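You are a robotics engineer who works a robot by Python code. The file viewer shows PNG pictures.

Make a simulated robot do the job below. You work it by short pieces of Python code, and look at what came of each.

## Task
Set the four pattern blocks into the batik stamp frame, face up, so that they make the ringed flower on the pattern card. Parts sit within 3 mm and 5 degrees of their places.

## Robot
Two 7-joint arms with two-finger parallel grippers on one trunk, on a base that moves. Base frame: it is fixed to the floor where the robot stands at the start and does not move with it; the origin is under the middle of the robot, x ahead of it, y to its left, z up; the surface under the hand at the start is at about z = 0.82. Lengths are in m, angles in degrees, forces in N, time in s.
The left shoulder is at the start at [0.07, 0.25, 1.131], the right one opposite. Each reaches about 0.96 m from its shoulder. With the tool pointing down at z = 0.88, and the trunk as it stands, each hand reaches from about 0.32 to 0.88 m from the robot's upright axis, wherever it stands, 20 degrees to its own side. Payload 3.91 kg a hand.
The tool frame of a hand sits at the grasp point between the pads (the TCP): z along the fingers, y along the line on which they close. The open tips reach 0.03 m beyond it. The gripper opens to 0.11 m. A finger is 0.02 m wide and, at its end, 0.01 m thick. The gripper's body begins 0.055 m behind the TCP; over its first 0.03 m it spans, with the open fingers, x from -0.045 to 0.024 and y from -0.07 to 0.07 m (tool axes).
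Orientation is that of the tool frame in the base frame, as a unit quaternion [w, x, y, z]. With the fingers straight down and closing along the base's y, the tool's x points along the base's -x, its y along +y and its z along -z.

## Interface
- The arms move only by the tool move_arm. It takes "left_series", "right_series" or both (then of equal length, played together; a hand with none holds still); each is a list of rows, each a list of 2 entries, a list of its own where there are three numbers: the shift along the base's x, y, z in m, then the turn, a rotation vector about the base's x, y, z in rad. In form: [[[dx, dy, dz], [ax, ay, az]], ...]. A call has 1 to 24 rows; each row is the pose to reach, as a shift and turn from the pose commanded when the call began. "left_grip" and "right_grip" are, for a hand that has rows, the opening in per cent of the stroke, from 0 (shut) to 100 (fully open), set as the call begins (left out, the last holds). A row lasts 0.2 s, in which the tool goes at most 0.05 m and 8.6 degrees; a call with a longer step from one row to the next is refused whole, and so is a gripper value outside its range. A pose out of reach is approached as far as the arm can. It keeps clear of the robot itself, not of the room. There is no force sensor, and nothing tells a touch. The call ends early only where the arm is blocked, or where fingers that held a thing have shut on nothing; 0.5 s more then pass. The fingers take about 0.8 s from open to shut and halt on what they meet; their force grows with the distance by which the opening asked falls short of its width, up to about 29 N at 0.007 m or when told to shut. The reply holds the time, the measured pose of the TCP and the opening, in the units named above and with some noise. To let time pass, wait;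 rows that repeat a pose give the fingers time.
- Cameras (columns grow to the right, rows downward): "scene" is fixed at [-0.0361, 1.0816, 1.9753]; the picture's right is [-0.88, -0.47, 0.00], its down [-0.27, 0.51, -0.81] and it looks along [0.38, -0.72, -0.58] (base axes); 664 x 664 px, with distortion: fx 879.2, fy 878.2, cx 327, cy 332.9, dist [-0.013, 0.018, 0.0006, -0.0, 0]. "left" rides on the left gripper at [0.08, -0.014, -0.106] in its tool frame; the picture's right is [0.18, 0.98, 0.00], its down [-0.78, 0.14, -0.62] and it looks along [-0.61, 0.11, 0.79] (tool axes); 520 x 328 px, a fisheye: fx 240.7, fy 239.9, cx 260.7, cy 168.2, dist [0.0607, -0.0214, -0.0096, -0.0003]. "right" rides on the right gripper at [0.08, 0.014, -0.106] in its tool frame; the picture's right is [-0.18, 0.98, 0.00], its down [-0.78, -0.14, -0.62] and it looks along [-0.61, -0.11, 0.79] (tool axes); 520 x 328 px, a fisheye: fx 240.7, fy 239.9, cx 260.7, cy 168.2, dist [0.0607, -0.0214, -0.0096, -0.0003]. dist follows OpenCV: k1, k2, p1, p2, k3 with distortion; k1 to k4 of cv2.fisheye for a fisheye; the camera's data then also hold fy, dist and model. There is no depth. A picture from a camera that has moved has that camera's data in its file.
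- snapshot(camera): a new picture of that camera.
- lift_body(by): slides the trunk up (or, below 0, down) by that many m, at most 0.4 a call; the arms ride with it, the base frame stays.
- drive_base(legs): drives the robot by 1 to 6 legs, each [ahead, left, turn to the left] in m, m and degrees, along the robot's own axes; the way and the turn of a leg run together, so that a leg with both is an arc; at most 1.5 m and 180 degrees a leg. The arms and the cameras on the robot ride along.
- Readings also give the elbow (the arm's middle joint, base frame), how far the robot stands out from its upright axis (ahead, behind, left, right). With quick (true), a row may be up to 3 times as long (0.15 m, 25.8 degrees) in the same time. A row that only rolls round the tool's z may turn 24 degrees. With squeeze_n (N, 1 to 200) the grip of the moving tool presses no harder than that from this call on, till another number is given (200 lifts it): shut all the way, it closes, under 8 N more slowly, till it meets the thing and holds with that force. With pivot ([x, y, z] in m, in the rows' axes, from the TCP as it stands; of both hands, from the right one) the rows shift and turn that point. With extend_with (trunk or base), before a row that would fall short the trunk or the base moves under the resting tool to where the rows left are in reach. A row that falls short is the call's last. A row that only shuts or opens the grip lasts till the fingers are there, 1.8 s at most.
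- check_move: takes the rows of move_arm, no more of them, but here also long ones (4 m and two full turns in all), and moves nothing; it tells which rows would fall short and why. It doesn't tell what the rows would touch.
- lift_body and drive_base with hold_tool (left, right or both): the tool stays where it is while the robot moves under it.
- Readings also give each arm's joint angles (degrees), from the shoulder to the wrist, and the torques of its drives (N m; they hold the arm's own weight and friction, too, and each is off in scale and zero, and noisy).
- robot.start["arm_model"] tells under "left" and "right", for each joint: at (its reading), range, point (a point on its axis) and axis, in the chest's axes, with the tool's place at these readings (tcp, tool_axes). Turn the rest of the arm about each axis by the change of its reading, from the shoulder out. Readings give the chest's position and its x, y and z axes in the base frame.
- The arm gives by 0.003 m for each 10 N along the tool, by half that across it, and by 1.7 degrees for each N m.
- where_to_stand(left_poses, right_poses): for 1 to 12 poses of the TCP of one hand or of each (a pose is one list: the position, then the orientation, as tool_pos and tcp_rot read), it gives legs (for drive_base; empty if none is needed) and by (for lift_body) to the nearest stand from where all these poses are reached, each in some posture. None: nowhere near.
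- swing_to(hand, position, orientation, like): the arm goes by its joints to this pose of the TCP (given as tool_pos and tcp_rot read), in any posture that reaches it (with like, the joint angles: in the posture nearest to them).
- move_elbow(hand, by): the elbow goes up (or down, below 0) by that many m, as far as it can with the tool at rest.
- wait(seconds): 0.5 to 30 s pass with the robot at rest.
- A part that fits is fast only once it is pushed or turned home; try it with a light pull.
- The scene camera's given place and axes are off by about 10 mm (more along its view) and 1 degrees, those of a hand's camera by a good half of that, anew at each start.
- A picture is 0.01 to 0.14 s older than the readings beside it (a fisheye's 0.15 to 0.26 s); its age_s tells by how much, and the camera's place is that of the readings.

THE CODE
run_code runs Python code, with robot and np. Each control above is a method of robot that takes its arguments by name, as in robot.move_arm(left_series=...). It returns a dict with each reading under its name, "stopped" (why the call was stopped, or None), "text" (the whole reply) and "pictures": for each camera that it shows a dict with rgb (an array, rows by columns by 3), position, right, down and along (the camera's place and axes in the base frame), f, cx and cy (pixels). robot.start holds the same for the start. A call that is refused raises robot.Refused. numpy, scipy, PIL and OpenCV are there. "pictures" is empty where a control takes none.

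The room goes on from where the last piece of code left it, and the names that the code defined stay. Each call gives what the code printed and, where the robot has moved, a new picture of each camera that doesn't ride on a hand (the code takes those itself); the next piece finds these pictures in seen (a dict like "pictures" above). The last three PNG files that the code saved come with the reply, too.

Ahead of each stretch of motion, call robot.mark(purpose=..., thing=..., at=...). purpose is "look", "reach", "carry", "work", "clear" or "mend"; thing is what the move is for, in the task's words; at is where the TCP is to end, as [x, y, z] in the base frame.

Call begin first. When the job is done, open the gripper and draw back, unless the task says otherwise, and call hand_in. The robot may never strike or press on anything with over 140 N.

Request:
begin()

```text
The code runs in /workdir/runs/start0.
time_s: 0.0
left_tool_pos: [0.5476, 0.1842, 1.1549]
left_tcp_rot: [-0.002, 0.0, 1.0, 0.0]
left_grip_width: 0.1102
left_joint angles: [98.1, 38.1, -67.8, 100.6, 102.1, -115.2, 66.5]
left_joint torques: [18.5, -2.71, 9.4, -2.55, -0.1, 0.09, 0.22]
left_elbow: [0.3917, 0.4827, 1.1844]
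right_tool_pos: [0.5083, -0.2747, 1.1862]
right_tcp_rot: [-0.001, 0.0, 1.0, 0.0]
right_grip_width: 0.1099
right_joint angles: [107.1, 51.6, -73.5, 105.3, 109.7, -115.2, 59.8]
right_joint torques: [20.01, -3.85, 8.38, -2.66, 0.03, -0.12, 0.06]
right_elbow: [0.3176, -0.5509, 1.2149]
trunk travel left (down, up): [-0.566, 0.374]
robot x, y, heading: [0.0011, -0.0025, -0.1]
stands out: [0.6, 0.29, 0.564, 0.632]
chest position: [0.0055, -0.0007, 1.1312]
chest axes: [[1.0, 0.0, -0.0039], [0.0, 1.0, 0.0004], [0.0039, -0.0004, 1.0]]
at 0 s; pictures: scene
```

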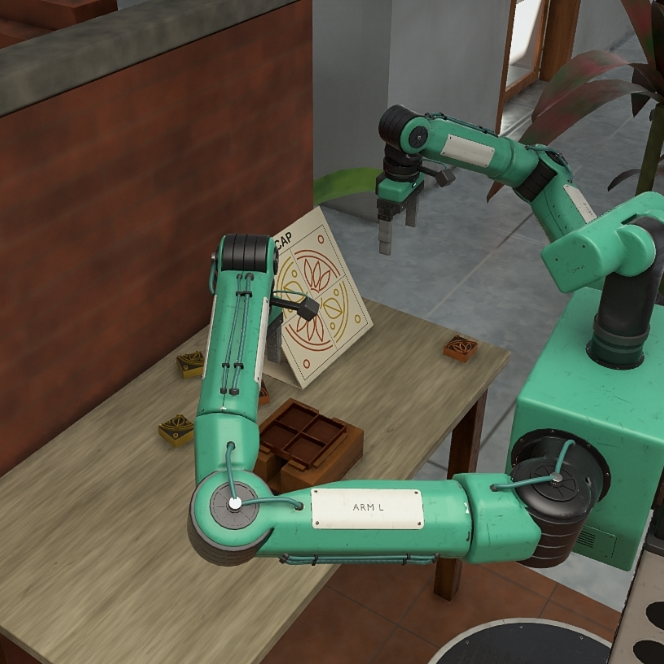

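```python
from PIL import Image
import cv2, json
print({k:(v if k not in('pictures',) else list(v)) for k,v in robot.start.items() if k!='text'})
P={}
for c in ['scene','left','right']:
    r=robot.snapshot(camera=c)
    p=r['pictures'][c]; P[c]=p
    print(c,{k:v for k,v in p.items() if k!='rgb'})
    im=Image.fromarray(p['rgb']); im=im.resize((im.width*2,im.height*2),Image.LANCZOS); im.save(f'{c}0.png')
```

```text
{'stopped': None, 'time_s': 0.0, 'left_tool_pos': [0.5476, 0.1842, 1.1549], 'left_tcp_rot': [-0.002, 0.0, 1.0, 0.0], 'left_grip_width': 0.1102, 'left_joint angles': [98.1, 38.1, -67.8, 100.6, 102.1, -115.2, 66.5], 'left_joint torques': [18.5, -2.71, 9.4, -2.55, -0.1, 0.09, 0.22], 'left_elbow': [0.3917, 0.4827, 1.1844], 'right_tool_pos': [0.5083, -0.2747, 1.1862], 'right_tcp_rot': [-0.001, 0.0, 1.0, 0.0], 'right_grip_width': 0.1099, 'right_joint angles': [107.1, 51.6, -73.5, 105.3, 109.7, -115.2, 59.8], 'right_joint torques': [20.01, -3.85, 8.38, -2.66, 0.03, -0.12, 0.06], 'right_elbow': [0.3176, -0.5509, 1.2149], 'trunk travel left (down, up)': [-0.566, 0.374], 'robot x, y, heading': [0.0011, -0.0025, -0.1], 'stands out': [0.6, 0.29, 0.564, 0.632], 'chest position': [0.0055, -0.0007, 1.1312], 'chest axes': [[1.0, 0.0, -0.0039], [0.0, 1.0, 0.0004], [0.0039, -0.0004, 1.0]], 'pictures': ['scene', 'right', 'left'], 'arm_model': {'left': {'at': [98.07, 38.08, -67.75, 100.58, 102.11, -115.22, 66.48], 'range': [[-66.0, 170.0], [-23.0, 147.0], [-147.0, 147.0], [2.0, 144.0], [-164.0, 164.0], [-115.0, 115.0], [-172.0, 172.0]], 'point': [[0.0656, 0.1748, 0.0005], [0.0656, 0.2504, 0.0005], [0.1591, 0.3244, 0.0141], [0.3874, 0.4826, 0.055], [0.447, 0.3938, 0.1096], [0.5373, 0.1852, 0.2175], [0.5376, 0.1852, 0.1625]], 'axis': [[0.0, -1.0, 0.0004], [-0.1442, 0.0004, 0.9896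], [-0.7789, -0.6168, -0.1133], [0.3645, -0.2983, -0.8821], [-0.3587, 0.8292, -0.4287], [-0.9167, -0.3995, -0.0059], [-0.0065, 0.0002, 1.0]], 'slides': [False, False, False, False, False, False, False], 'tcp': [0.5385, 0.1852, 0.0275], 'tool_axes': [[-1.0, -0.0005, -0.0065], [-0.0005, 1.0, -0.0002], [0.0065, -0.0002, -1.0]]}, 'right': {'at': [107.15, 51.6, -73.49, 105.33, 109.67, -115.22, 59.79], 'range': [[-66.0, 170.0], [-23.0, 147.0], [-147.0, 147.0], [2.0, 144.0], [-164.0, 164.0], [-115.0, 115.0], [-172.0, 172.0]], 'point': [[0.0656, -0.174, 0.0007], [0.0656, -0.2496, 0.0007], [0.1367, -0.3436, 0.023], [0.3154, -0.5511, 0.0849], [0.3838, -0.4706, 0.1418], [0.4978, -0.2739, 0.2497], [0.4981, -0.2739, 0.1947]], 'axis': [[0.0, -1.0, 0.0004], [0.2986, -0.0003, -0.9544], [0.5928, -0.7836, 0.1857], [-0.4988, -0.1762, 0.8486], [0.4531, 0.7817, 0.4286], [0.8637, -0.5041, 0.0063], [0.0068, -0.0007, -1.0]], 'slides': [False, False, False, False, False, False, False], 'tcp': [0.4991, -0.274, 0.0597], 'tool_axes': [[-1.0, 0.001, -0.0068], [0.0011, 1.0, -0.0007], [0.0068, -0.0007, -1.0]]}}}
scene {'position': array([-0.0361,  1.0816,  1.9753]), 'right': array([-0.8849, -0.4659,  0.    ]), 'down': array([-0.2707,  0.5141, -0.8139]), 'along': array([ 0.3792, -0.7202, -0.581 ]), 'f': 879.2, 'cx': 327.0, 'cy': 332.9, 'fy': 878.2, 'dist': array([-0.013 ,  0.018 ,  0.0006, -0.    ,  0.    ]), 'model': 'radial', 'age_s': 0.047}
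left {'position': array([0.4679, 0.1695, 1.2605]), 'right': array([-1.779e-01,  9.841e-01,  1.000e-04]), 'down': array([0.7766, 0.1402, 0.6142]), 'along': array([ 0.6043,  0.1093, -0.7892]), 'f': 240.7, 'cx': 260.7, 'cy': 168.2, 'fy': 239.9, 'dist': array([ 0.0607, -0.0214, -0.0096, -0.0003]), 'model': 'fisheye', 'age_s': 0.224}
right {'position': array([ 0.4282, -0.2601,  1.2925]), 'right': array([1.798e-01, 9.837e-01, 1.000e-04]), 'down': array([ 0.776 , -0.142 ,  0.6145]), 'along': array([ 0.6046, -0.1104, -0.7889]), 'f': 240.7, 'cx': 260.7, 'cy': 168.2, 'fy': 239.9, 'dist': array([ 0.0607, -0.0214, -0.0096, -0.0003]), 'model': 'fisheye', 'age_s': 0.257}
at 0 s; pictures: scene0.png, left0.png, right0.png
```

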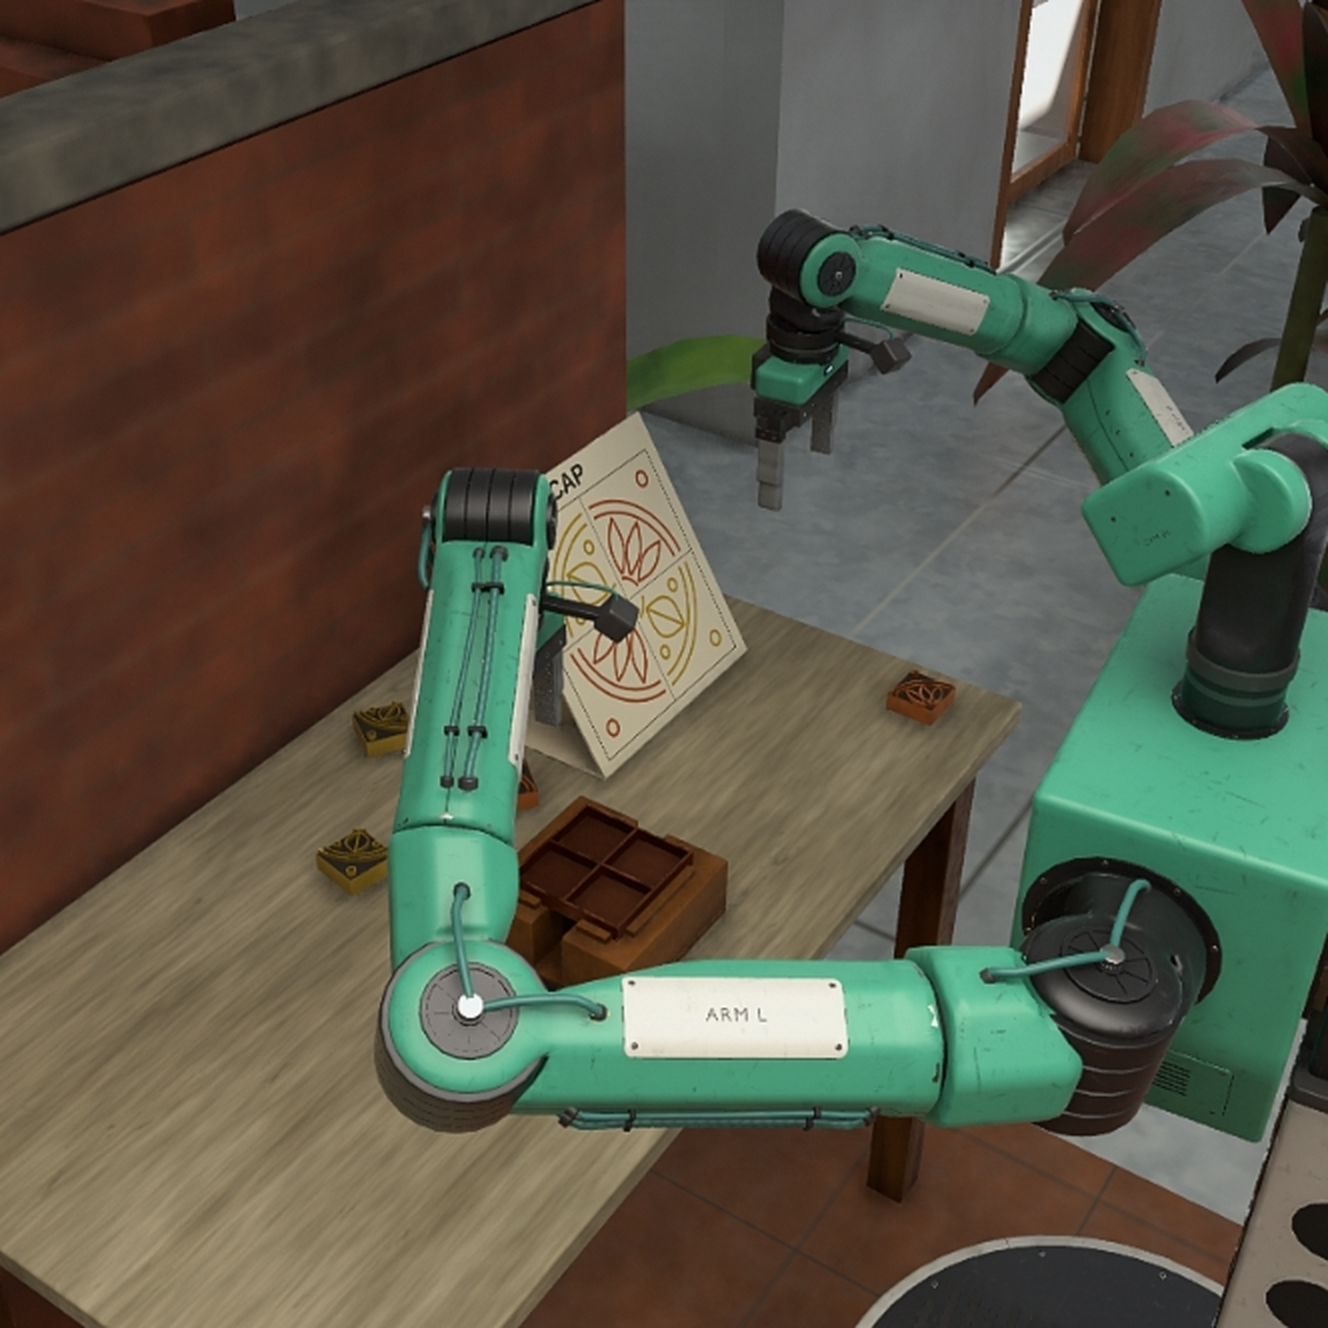

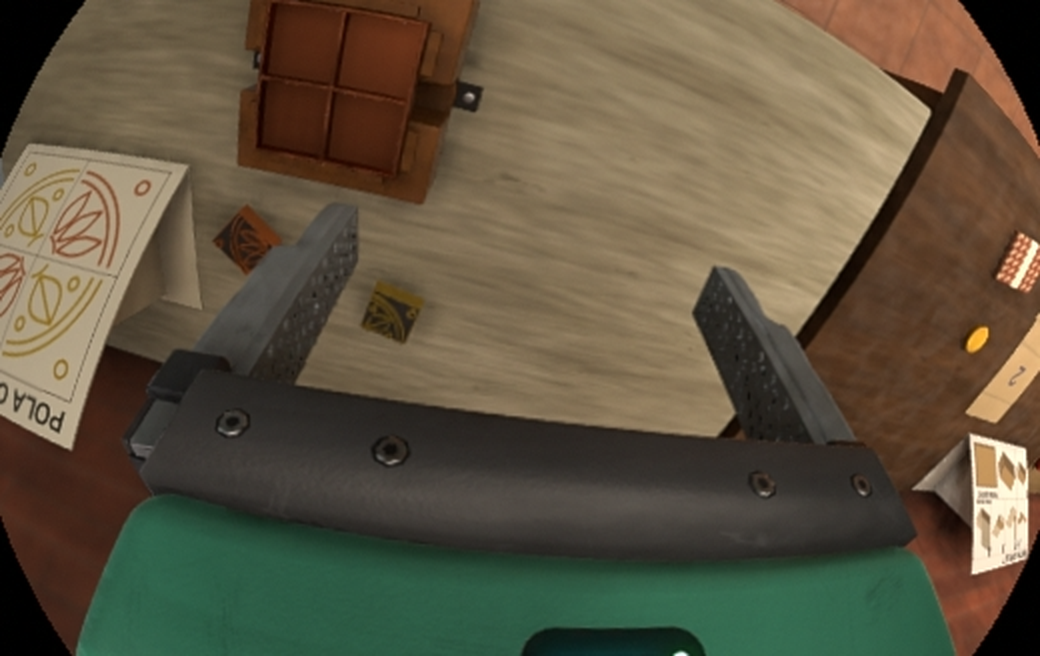

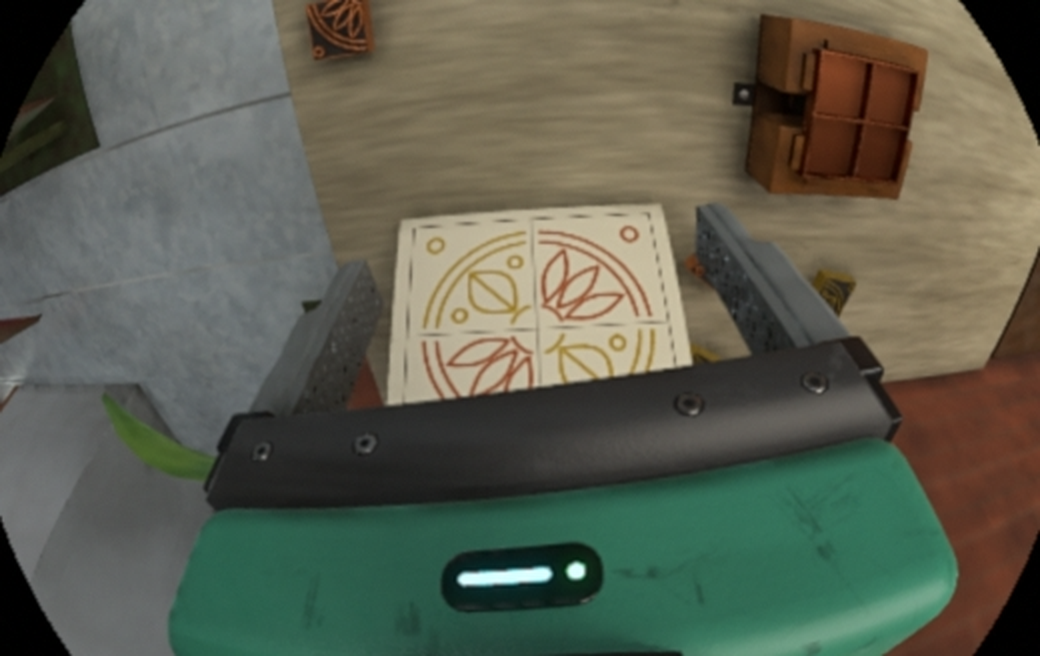

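```python
from scipy.spatial.transform import Rotation as Rot
def camR(p): return np.array([p['right'],p['down'],p['along']],float)
def project(p,X):
    X=np.asarray(X,float); sh=X.shape[:-1]
    c=(X.reshape(-1,3)-p['position'])@camR(p).T
    d=p['dist']
    if p['model']=='fisheye':
        r=np.hypot(c[:,0],c[:,1]); th=np.arctan2(r,c[:,2])
        td=th*(1+d[0]*th**2+d[1]*th**4+d[2]*th**6+d[3]*th**8)
        s=td/np.maximum(r,1e-12)
        u=p['f']*c[:,0]*s+p['cx']; v=p['fy']*c[:,1]*s+p['cy']
        u[th>1.35]=-1e4
    else:
        x=c[:,0]/c[:,2]; y=c[:,1]/c[:,2]; r2=x*x+y*y
        k=1+d[0]*r2+d[1]*r2**2+d[4]*r2**3
        xd=x*k+2*d[2]*x*y+d[3]*(r2+2*x*x); yd=y*k+d[2]*(r2+2*y*y)+2*d[3]*x*y
        u=p['f']*xd+p['cx']; v=p['fy']*yd+p['cy']
    return np.stack([u,v],-1).reshape(*sh,2)
def ray(p,uv):
    K=np.array([[p['f'],0,p['cx']],[0,p['fy'],p['cy']],[0,0,1]])
    pts=np.array(uv,float).reshape(-1,1,2)
    if p['model']=='fisheye': n=cv2.fisheye.undistortPoints(pts,K,np.array(p['dist'],float).reshape(4,1))
    else: n=cv2.undistortPoints(pts,K,np.array(p['dist'],float))
    n=n.reshape(-1,2); d=np.c_[n,np.ones(len(n))]@camR(p)
    return d/np.linalg.norm(d,axis=1,keepdims=True)
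def onz(p,uv,z):
    d=ray(p,uv); t=(z-p['position'][2])/d[:,2]
    return p['position']+d*t[:,None]
def tri(obs):
    A=np.zeros((3,3)); b=np.zeros(3)
    for p,uv in obs:
        d=ray(p,uv)[0]; M=np.eye(3)-np.outer(d,d); A+=M; b+=M@p['position']
    X=np.linalg.solve(A,b)
    return X,[np.round(project(p,X)-uv,1) for p,uv in obs]
def ortho(p,cx,cy,z,half,n=800,grid=0.05,hy=None):
    # up = +x, left = +y
    s=(np.arange(n)-(n-1)/2)*2*half/n
    Y,Xx=np.meshgrid(cy-s,cx-s)
    uv=project(p,np.stack([Xx,Y,np.full_like(Y,z)],-1)).astype(np.float32)
    im=cv2.remap(p['rgb'],uv[...,0],uv[...,1],cv2.INTER_CUBIC)
    if grid:
        im=im.copy()
        for gx in np.arange(np.ceil((cx-half)/grid),np.floor((cx+half)/grid)+1)*grid:
            r=int(round((cx-gx)*n/(2*half)+(n-1)/2)); cv2.line(im,(0,r),(14,r),(0,255,255),1); cv2.putText(im,f'{gx:.3f}',(16,r+4),0,0.4,(0,255,255),1)
            for gy in np.arange(np.ceil((cy-half)/grid),np.floor((cy+half)/grid)+1)*grid:
                c=int(round((cy-gy)*n/(2*half)+(n-1)/2)); cv2.circle(im,(c,r),1,(0,255,255),-1)
        for gy in np.arange(np.ceil((cy-half)/grid),np.floor((cy+half)/grid)+1)*grid:
            c=int(round((cy-gy)*n/(2*half)+(n-1)/2)); cv2.line(im,(c,0),(c,14),(0,255,255),1); cv2.putText(im,f'{gy:.3f}',(c-18,26),0,0.4,(0,255,255),1)
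    return im
def save(im,name): Image.fromarray(im).save(name)
def crop(p,u0,v0,u1,v1,k,name=None):
    im=cv2.resize(p['rgb'][v0:v1,u0:u1],None,fx=k,fy=k,interpolation=cv2.INTER_CUBIC)
    if name: save(im,name)
    return im
for c in P: save(ortho(P[c],0.58,-0.05,0.82,0.45,1000),f'o_{c}.png')
```

```text
at 0 s; pictures: o_scene.png, o_left.png, o_right.png
```

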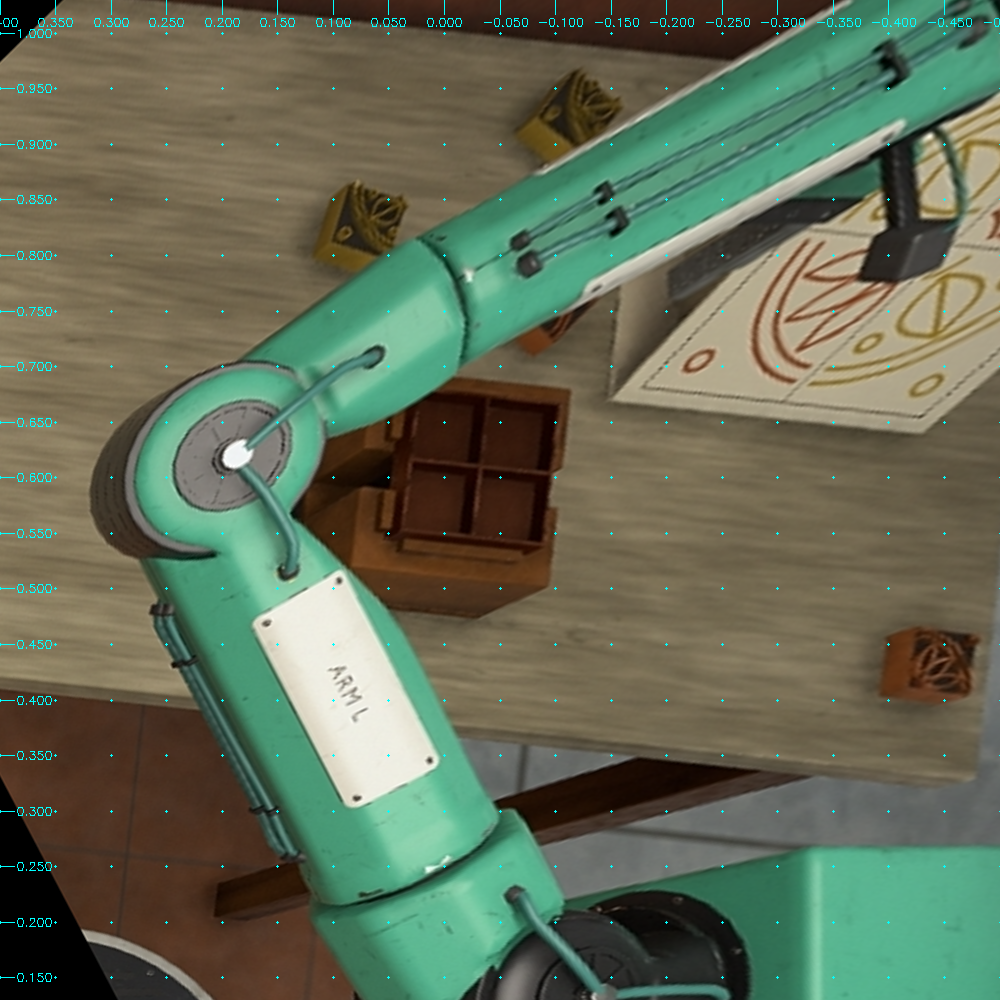

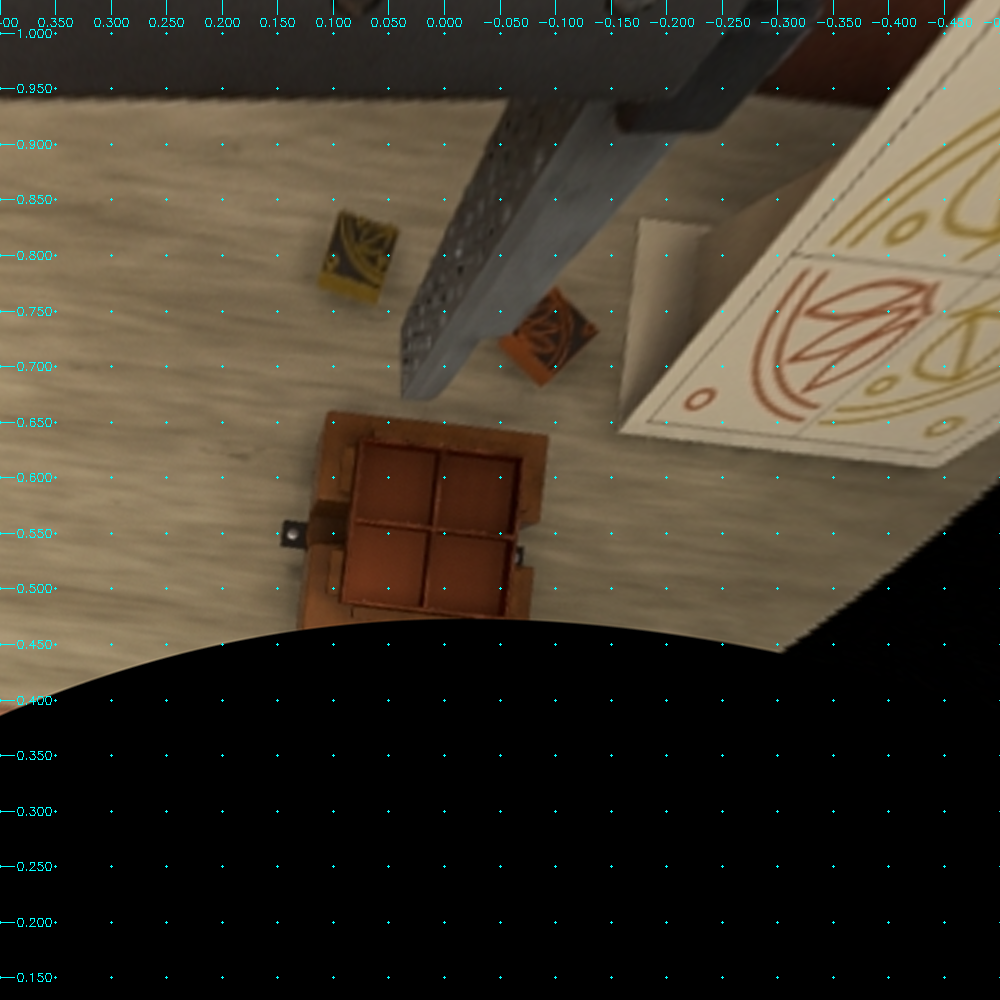

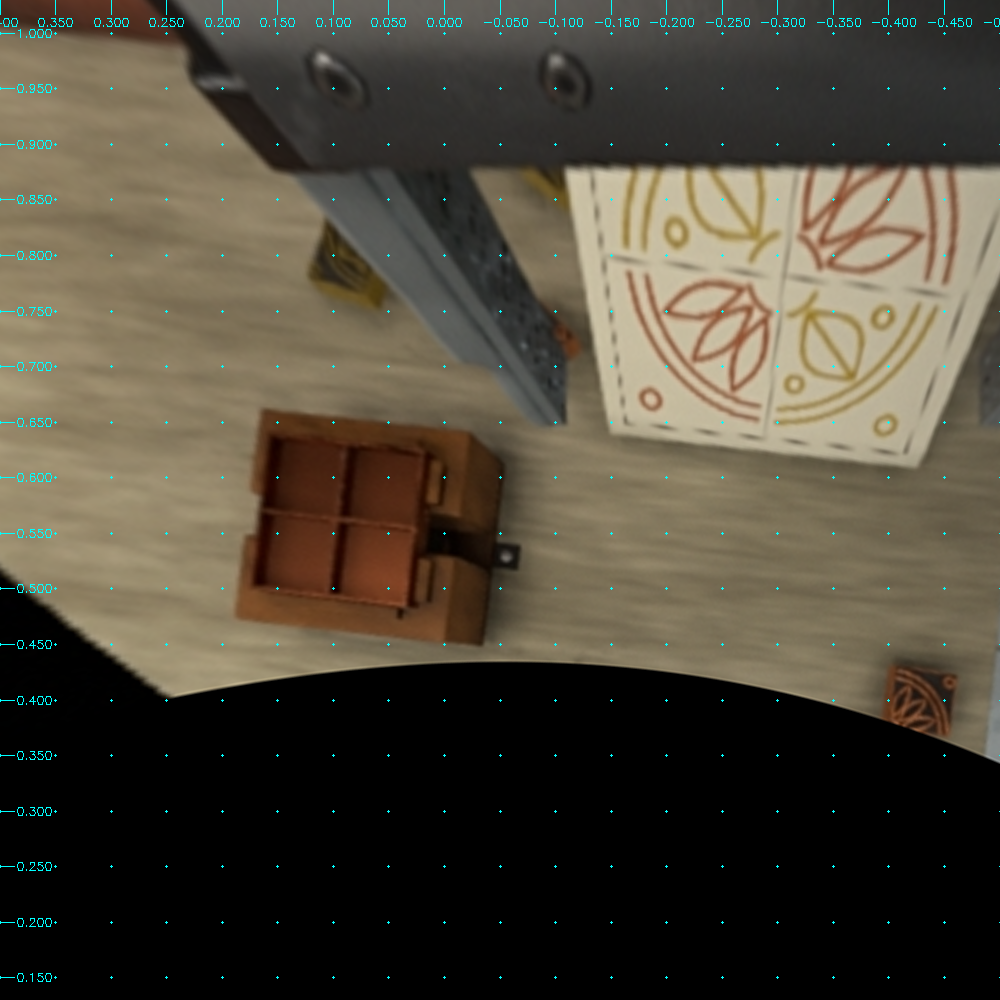

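```python
def snap(c,n=4):
    ims=[];ps=[];rs=[]
    for i in range(n):
        r=robot.snapshot(camera=c); p=r['pictures'][c]; ims.append(p['rgb'].astype(float)); ps.append(p); rs.append(r)
    q=dict(ps[-1]); q['rgb']=np.clip(np.mean(ims,0)+.5,0,255).astype(np.uint8)
    for k in ['position','right','down','along']: q[k]=np.mean([p[k] for p in ps],0)
    q['reads']=[{k:v for k,v in r.items() if k!='pictures'} for r in rs]
    return q
P0={c:snap(c,5) for c in P}
print(P0['left']['reads'][0])
def gam(im,g=0.7): return (255*(im/255.)**g).astype(np.uint8)
save(gam(crop(P0['scene'],240,380,380,500,8)),'a.png')
save(gam(crop(P0['left'],100,0,250,180,6)),'b.png')
save(gam(crop(P0['right'],360,0,480,110,8)),'c.png')
```

```text
{'stopped': None, 'text': 'taken', 'taken': ''}
at 0 s; pictures: a.png, b.png, c.png
```

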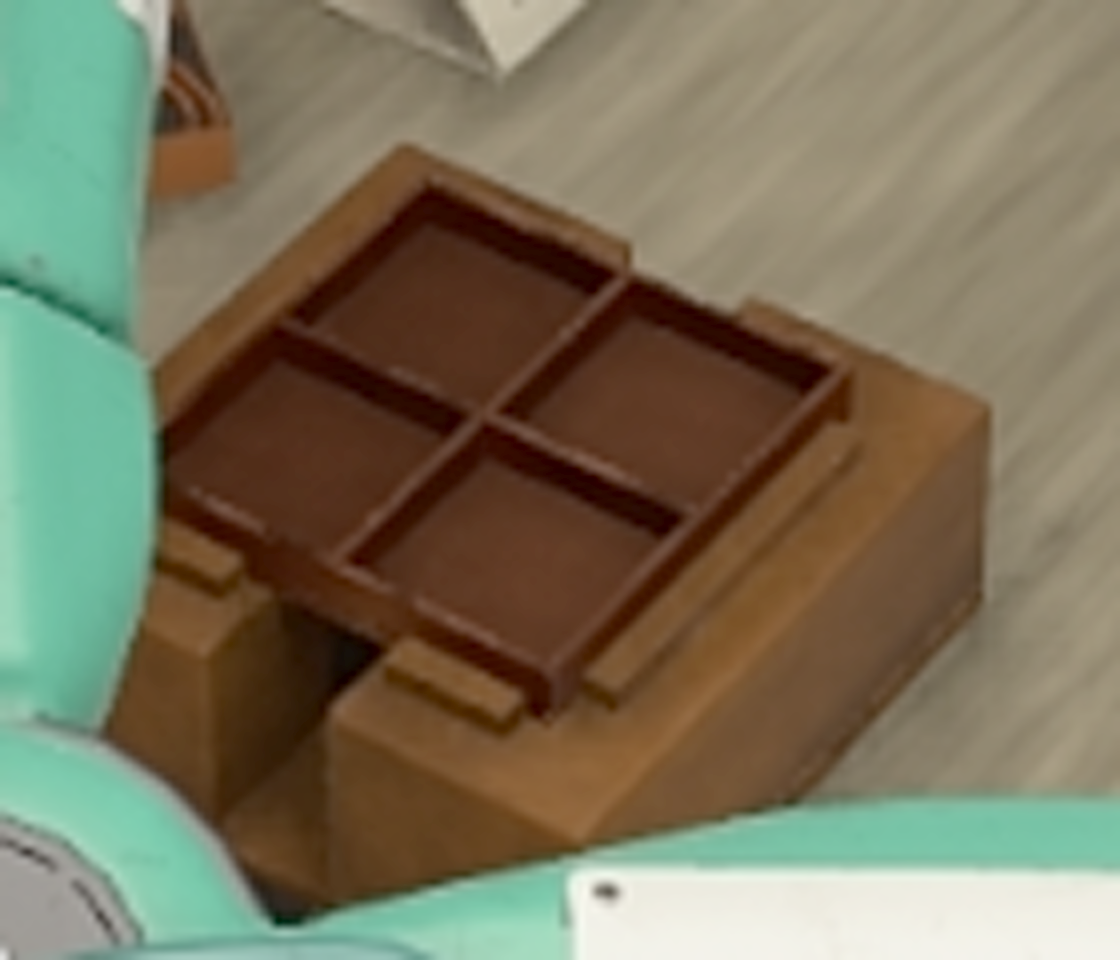

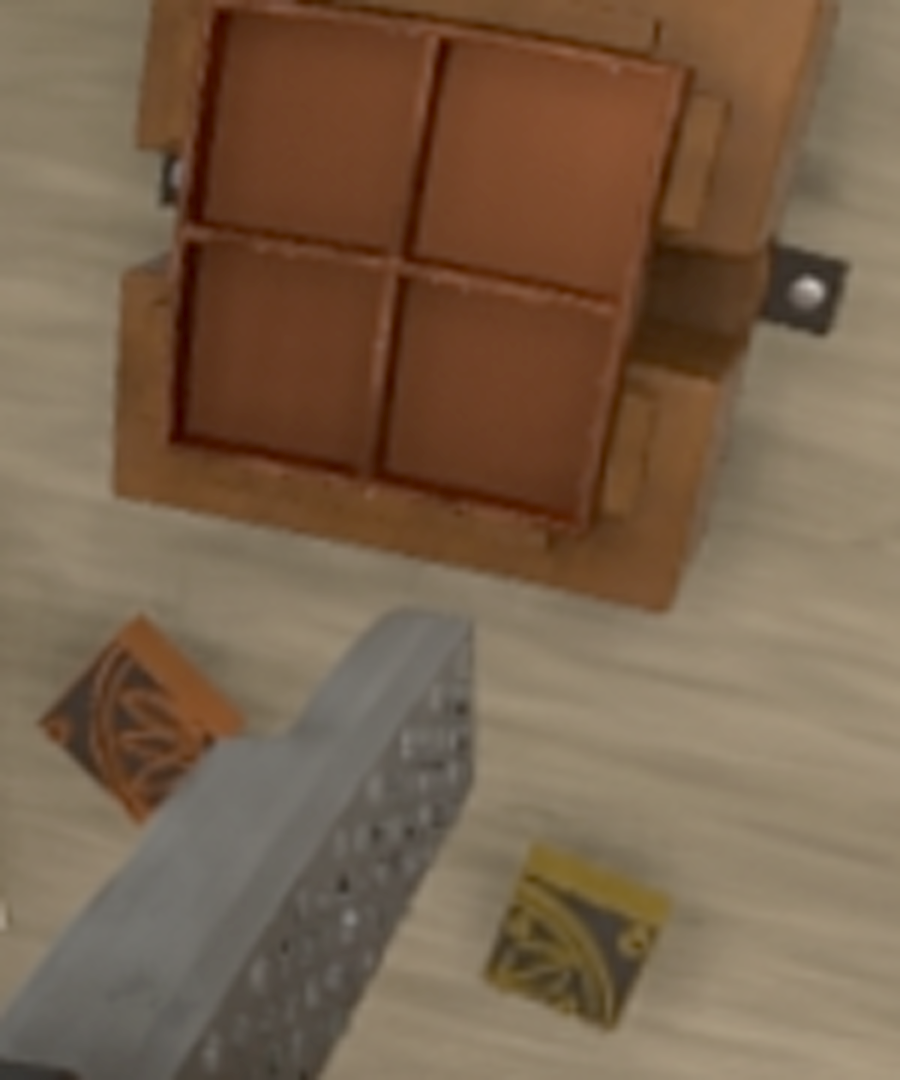

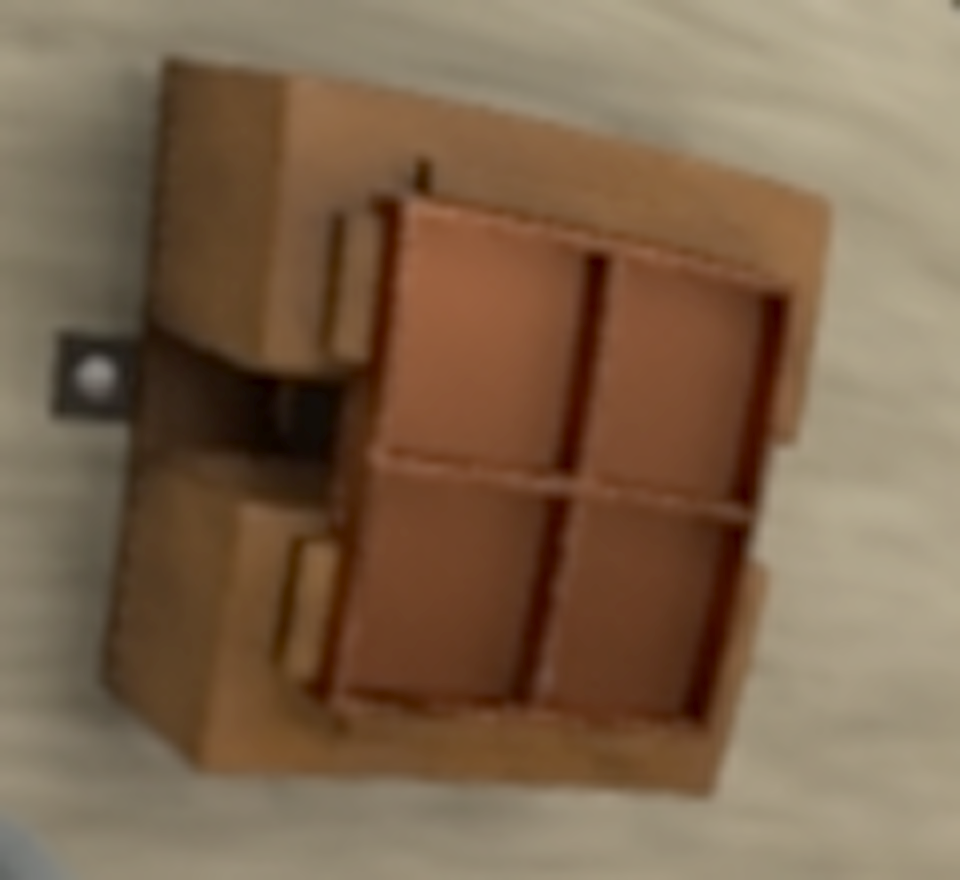

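```python
def px(u0,v0,k): return lambda u,v:np.array([u0+(u+.5)/k-.5,v0+(v+.5)/k-.5])
S=px(240,380,8);L=px(100,0,6);R=px(360,0,8)
pts={'ctr':dict(scene=S(483,413),left=L(393,264),right=R(577,487)),
'FR':dict(scene=S(428,178),left=L(168,443),right=R(337,706)),
'FL':dict(left=L(588,533),right=R(712,728)),
'NR':dict(scene=S(848,366),left=L(208,3),right=R(407,205)),
'NL':dict(scene=S(553,676),left=L(682,72),right=R(793,288)),
'boltR':dict(left=L(180,177),right=R(96,374)),
'restFR':dict(scene=S(405,143),left=L(113,493),right=R(200,770)),
'restFL':dict(left=L(668,611),right=R(714,794)),
'restNR':dict(scene=S(990,405),right=R(290,76)),
'restNL':dict(scene=S(580,838),right=R(832,200)),
'restNRb':dict(scene=S(982,600),right=R(168,58)),
}
for k,o in pts.items():
    if 'left' in o and 'right' in o: print(k,'LR',*tri([(P0[c],o[c]) for c in ('left','right')]))
    if 'scene' in o: print(k,'all',*tri([(P0[c],o[c]) for c in o]))
a=np.hstack([gam(crop(P0['scene'],150,405,205,455,10)),gam(crop(P0['scene'],165,340,220,390,10))])
b=np.hstack([gam(crop(P0['scene'],433,323,488,373,10)),gam(crop(P0['right'],143,0,198,50,10))])
save(np.vstack([a,b]),'a.png')
save(gam(crop(P0['scene'],255,195,385,400,5),1),'b.png')
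```

```text
ctr LR [0.53973204 0.03721042 0.89730995] [array([-0.1,  0.6]), array([ 0. , -0.5])]
ctr all [0.54820538 0.04099959 0.89822321] [array([9.3, 2.6]), array([1.8, 6.3]), array([1.5, 3.9])]
FR LR [ 0.59112336 -0.02732864  0.89950724] [array([-0. ,  0.2]), array([-0. , -0.2])]
FR all [ 0.60003333 -0.02385078  0.8990116 ] [array([8.6, 2.6]), array([2.2, 5.4]), array([1.1, 4. ])]
FL LR [0.60574435 0.09275697 0.8954276 ] [array([ 0.1, -0.5]), array([0. , 0.4])]
NR LR [ 0.47404747 -0.01527341  0.90052267] [array([-0.2,  1. ]), array([ 0.1, -0.9])]
NR all [ 0.48196261 -0.0110502   0.90200419] [array([9.1, 1.4]), array([1.6, 6.1]), array([2.5, 3.8])]
NL LR [0.48733056 0.10485055 0.8947734 ] [array([-0.3,  1.5]), array([ 0.1, -1.1])]
NL all [0.49489501 0.10776429 0.89768481] [array([9. , 2.5]), array([0.7, 6.9]), array([1.9, 3.1])]
boltR LR [ 0.52705648 -0.05939034  0.82850164] [array([ 0. , -0.2]), array([0. , 0.2])]
restFR LR [ 0.61175997 -0.05489409  0.88463208] [array([ 0. , -0.2]), array([0. , 0.2])]
restFR all [ 0.62164611 -0.05122901  0.88217445] [array([8.8, 2.2]), array([2.9, 4.7]), array([0.8, 4.3])]
restFL LR [0.63308749 0.11346349 0.87771011] [array([ 0.1, -0.4]), array([0. , 0.3])]
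restNR all [ 0.46065235 -0.02985558  0.8829837 ] [array([6.1, 1.8]), array([2.3, 6.3])]
restNL all [0.47864042 0.13598    0.88098744] [array([6.3, 2.6]), array([1.6, 5.6])]
restNRb all [ 0.46041176 -0.02975156  0.82184786] [array([6.2, 1.7]), array([2.2, 5.9])]
at 0 s; pictures: a.png, b.png
```

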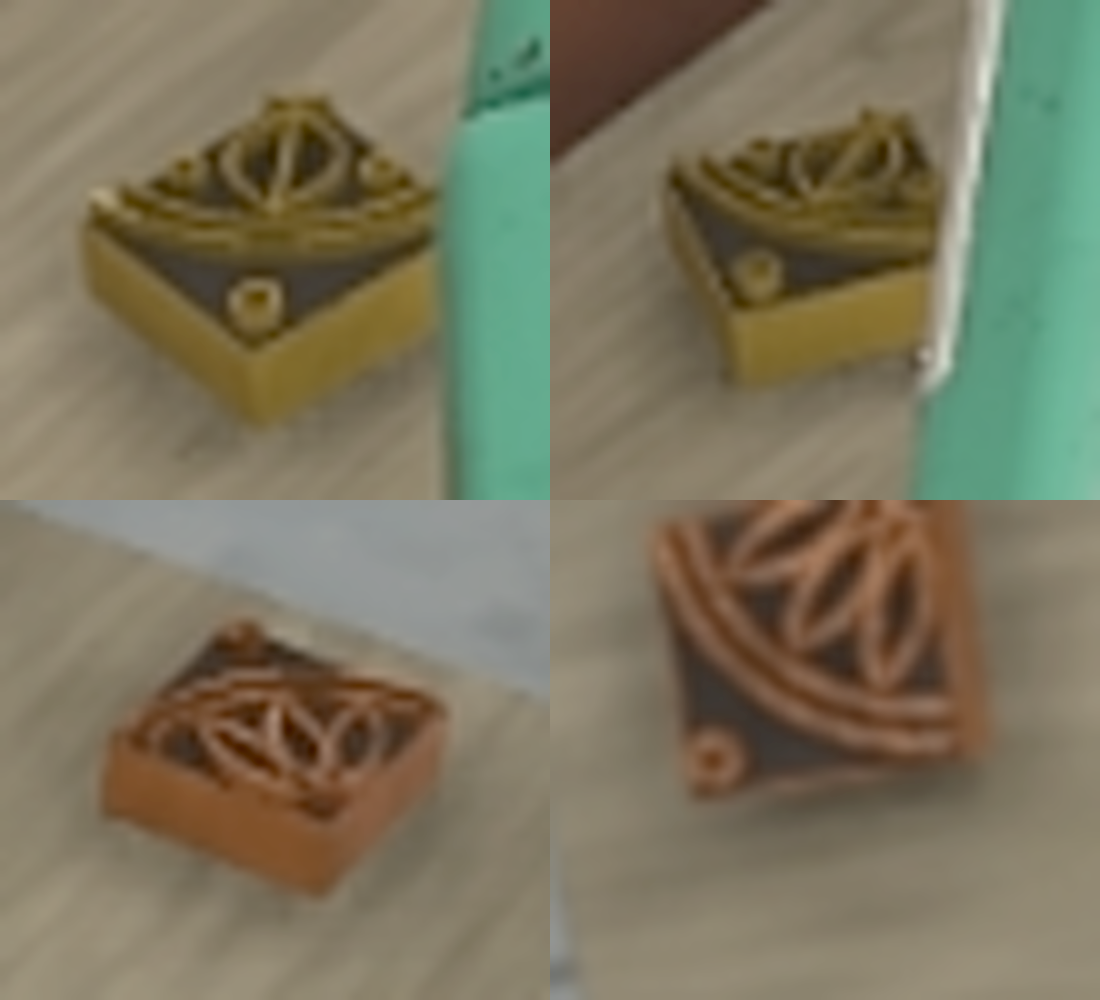

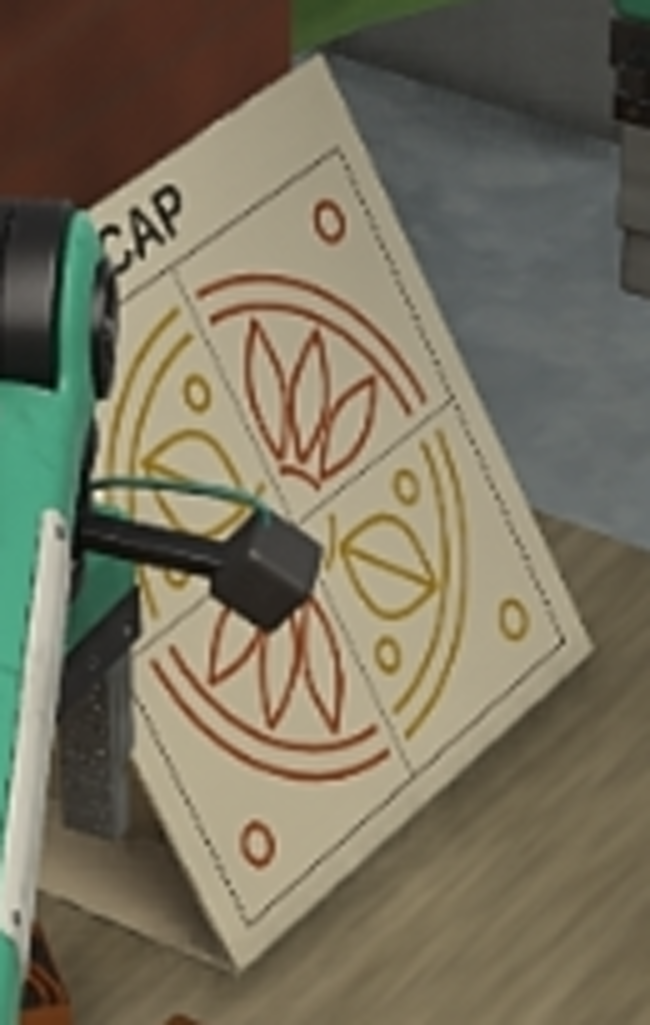

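```python
save(gam(crop(P0['scene'],360,95,470,265,6),0.7),'a.png')
save(gam(crop(P0['left'],0,60,130,240,6),0.9),'b.png')
save(gam(crop(P0['right'],170,85,390,215,5),0.9),'c.png')
```

```text
at 0 s; pictures: a.png, b.png, c.png
```

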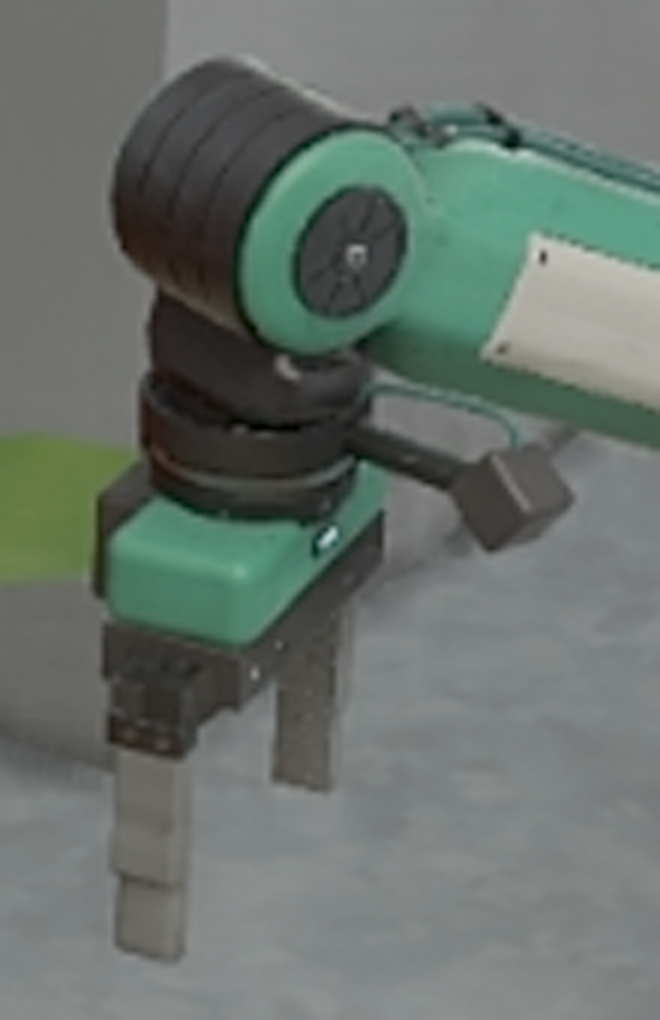

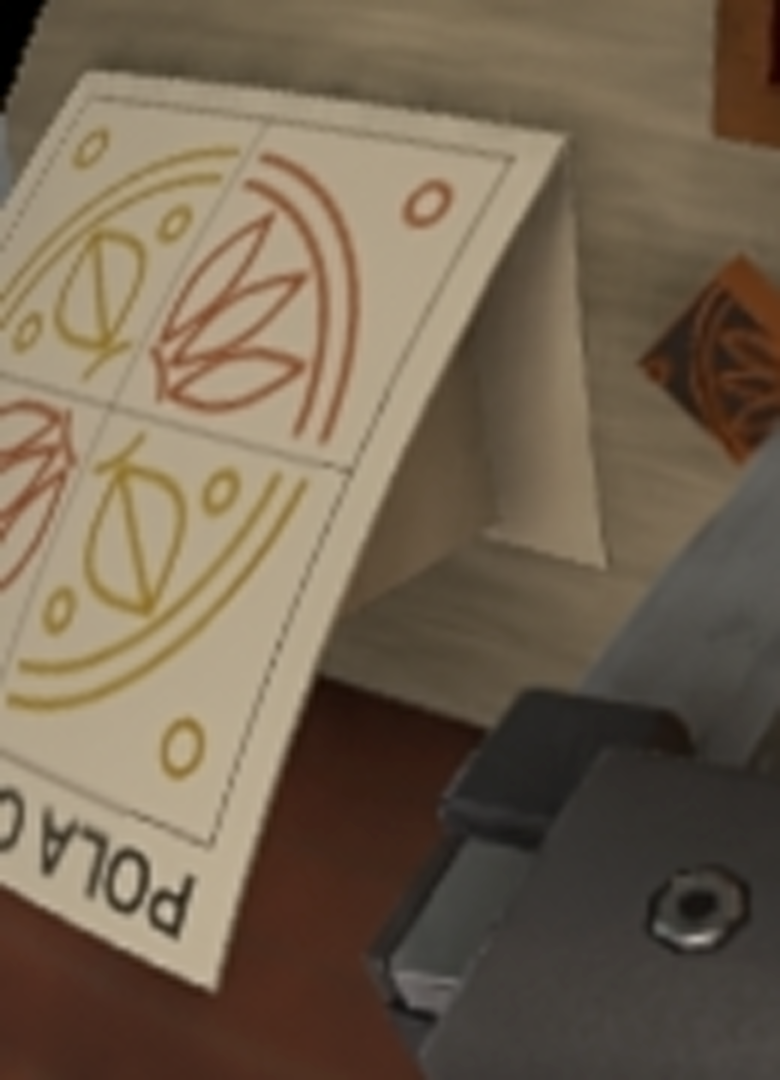

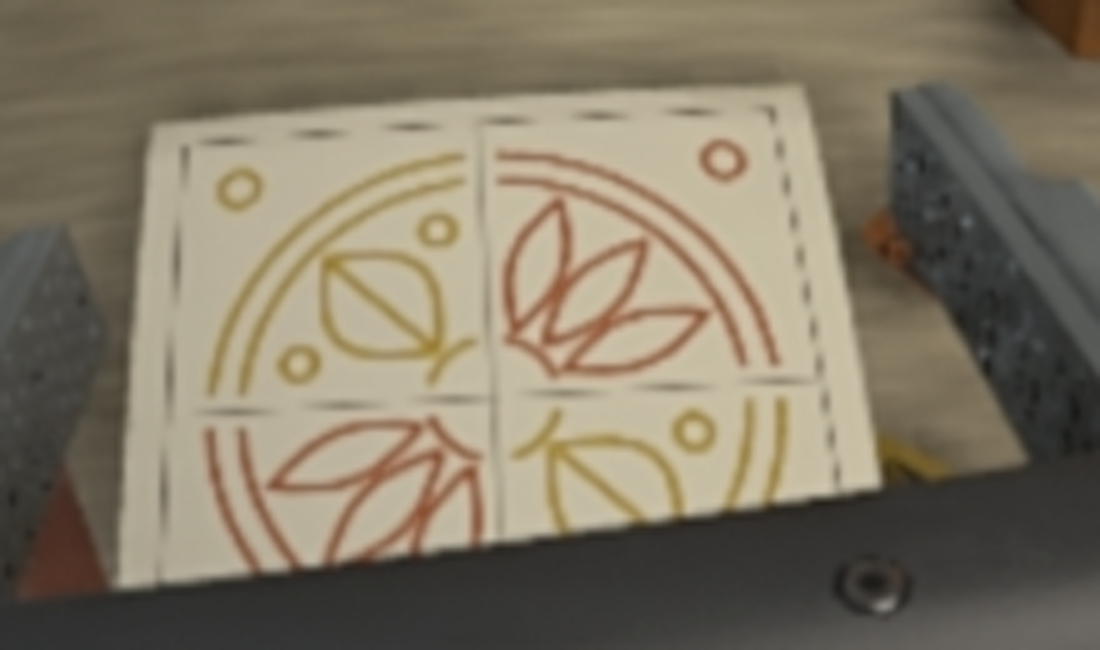

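```python
def Rq(q): return Rot.from_quat([q[1],q[2],q[3],q[0]]).as_matrix()
st=robot.start
CAM={}
for h in ['left','right']:
    Rt=Rq(st[h+'_tcp_rot']); t=np.array(st[h+'_tool_pos']); p=st['pictures'][h]
    print(h,Rt.T@(p['position']-t), camR(p)@Rt)
    print(p['position'],P0[h]['position'])
for h,s in (('left',1),('right',-1)):
    Rt=Rq(st[h+'_tcp_rot']); t=np.array(st[h+'_tool_pos']); p=st['pictures'][h]
    U,_,V=np.linalg.svd(camR(p)@Rt)
    CAM[h]=(Rt.T@(p['position']-t),U@V)
def toolpose(p,h):
    c,Rc=CAM[h]; U,_,V=np.linalg.svd(camR(p).T@Rc); Rt=U@V
    return p['position']-Rt@c,Rt
def overlay(p,polys,u0,v0,u1,v1,k,g=0.8,col=(0,255,255)):
    im=gam(crop(p,u0,v0,u1,v1,k),g).copy()
    for pl in polys:
        pl=np.array(pl); d=np.concatenate([np.linspace(pl[i],pl[i+1],12) for i in range(len(pl)-1)])
        uv=(project(p,d)-[u0,v0]+.5)*k-.5
        cv2.polylines(im,[np.round(uv*16).astype(np.int32)],False,col,1,cv2.LINE_AA,4)
    return im
def fingers(t,Rt,w):
    out=[]
    for s in(1,-1):
        a=s*w/2;b=s*(w/2+0.01)
        out.append([(-.01,a,0),(-.01,a,.03),(.01,a,.03),(.01,a,0)]); out.append([(.01,a,.03),(.01,b,.03),(.01,b,0)])
    return [np.array(o)@Rt.T+t for o in out]
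for h,bx in (('left',[(135,90,195,150),(335,120,395,180)]),('right',[(145,118,205,178),(335,90,395,150)])):
    t,Rt=toolpose(P0[h],h)
    save(np.vstack([np.hstack([overlay(P0[h],f,*b,9) for b in bx]) for f in (fingers(t,Rt,.11),[])]),h+'.png')
```

```text
left [ 0.08012176 -0.0147     -0.10528036] [[ 1.77898977e-01  9.84100000e-01  6.11597954e-04]
 [-7.74136997e-01  1.40200000e-01 -6.17301474e-01]
 [-6.07451953e-01  1.09300000e-01  7.86776496e-01]]
[0.4679 0.1695 1.2605] [0.4679 0.1695 1.2605]
right [ 0.08031244  0.0146     -0.10613959] [[-1.79799440e-01  9.83700000e-01 -4.59599440e-04]
 [-7.74769449e-01 -1.42000000e-01 -6.16050769e-01]
 [-6.06176589e-01 -1.10400000e-01  7.87689223e-01]]
[ 0.4282 -0.2601  1.2925] [ 0.4282 -0.2601  1.2925]
at 0 s; pictures: left.png, right.png
```

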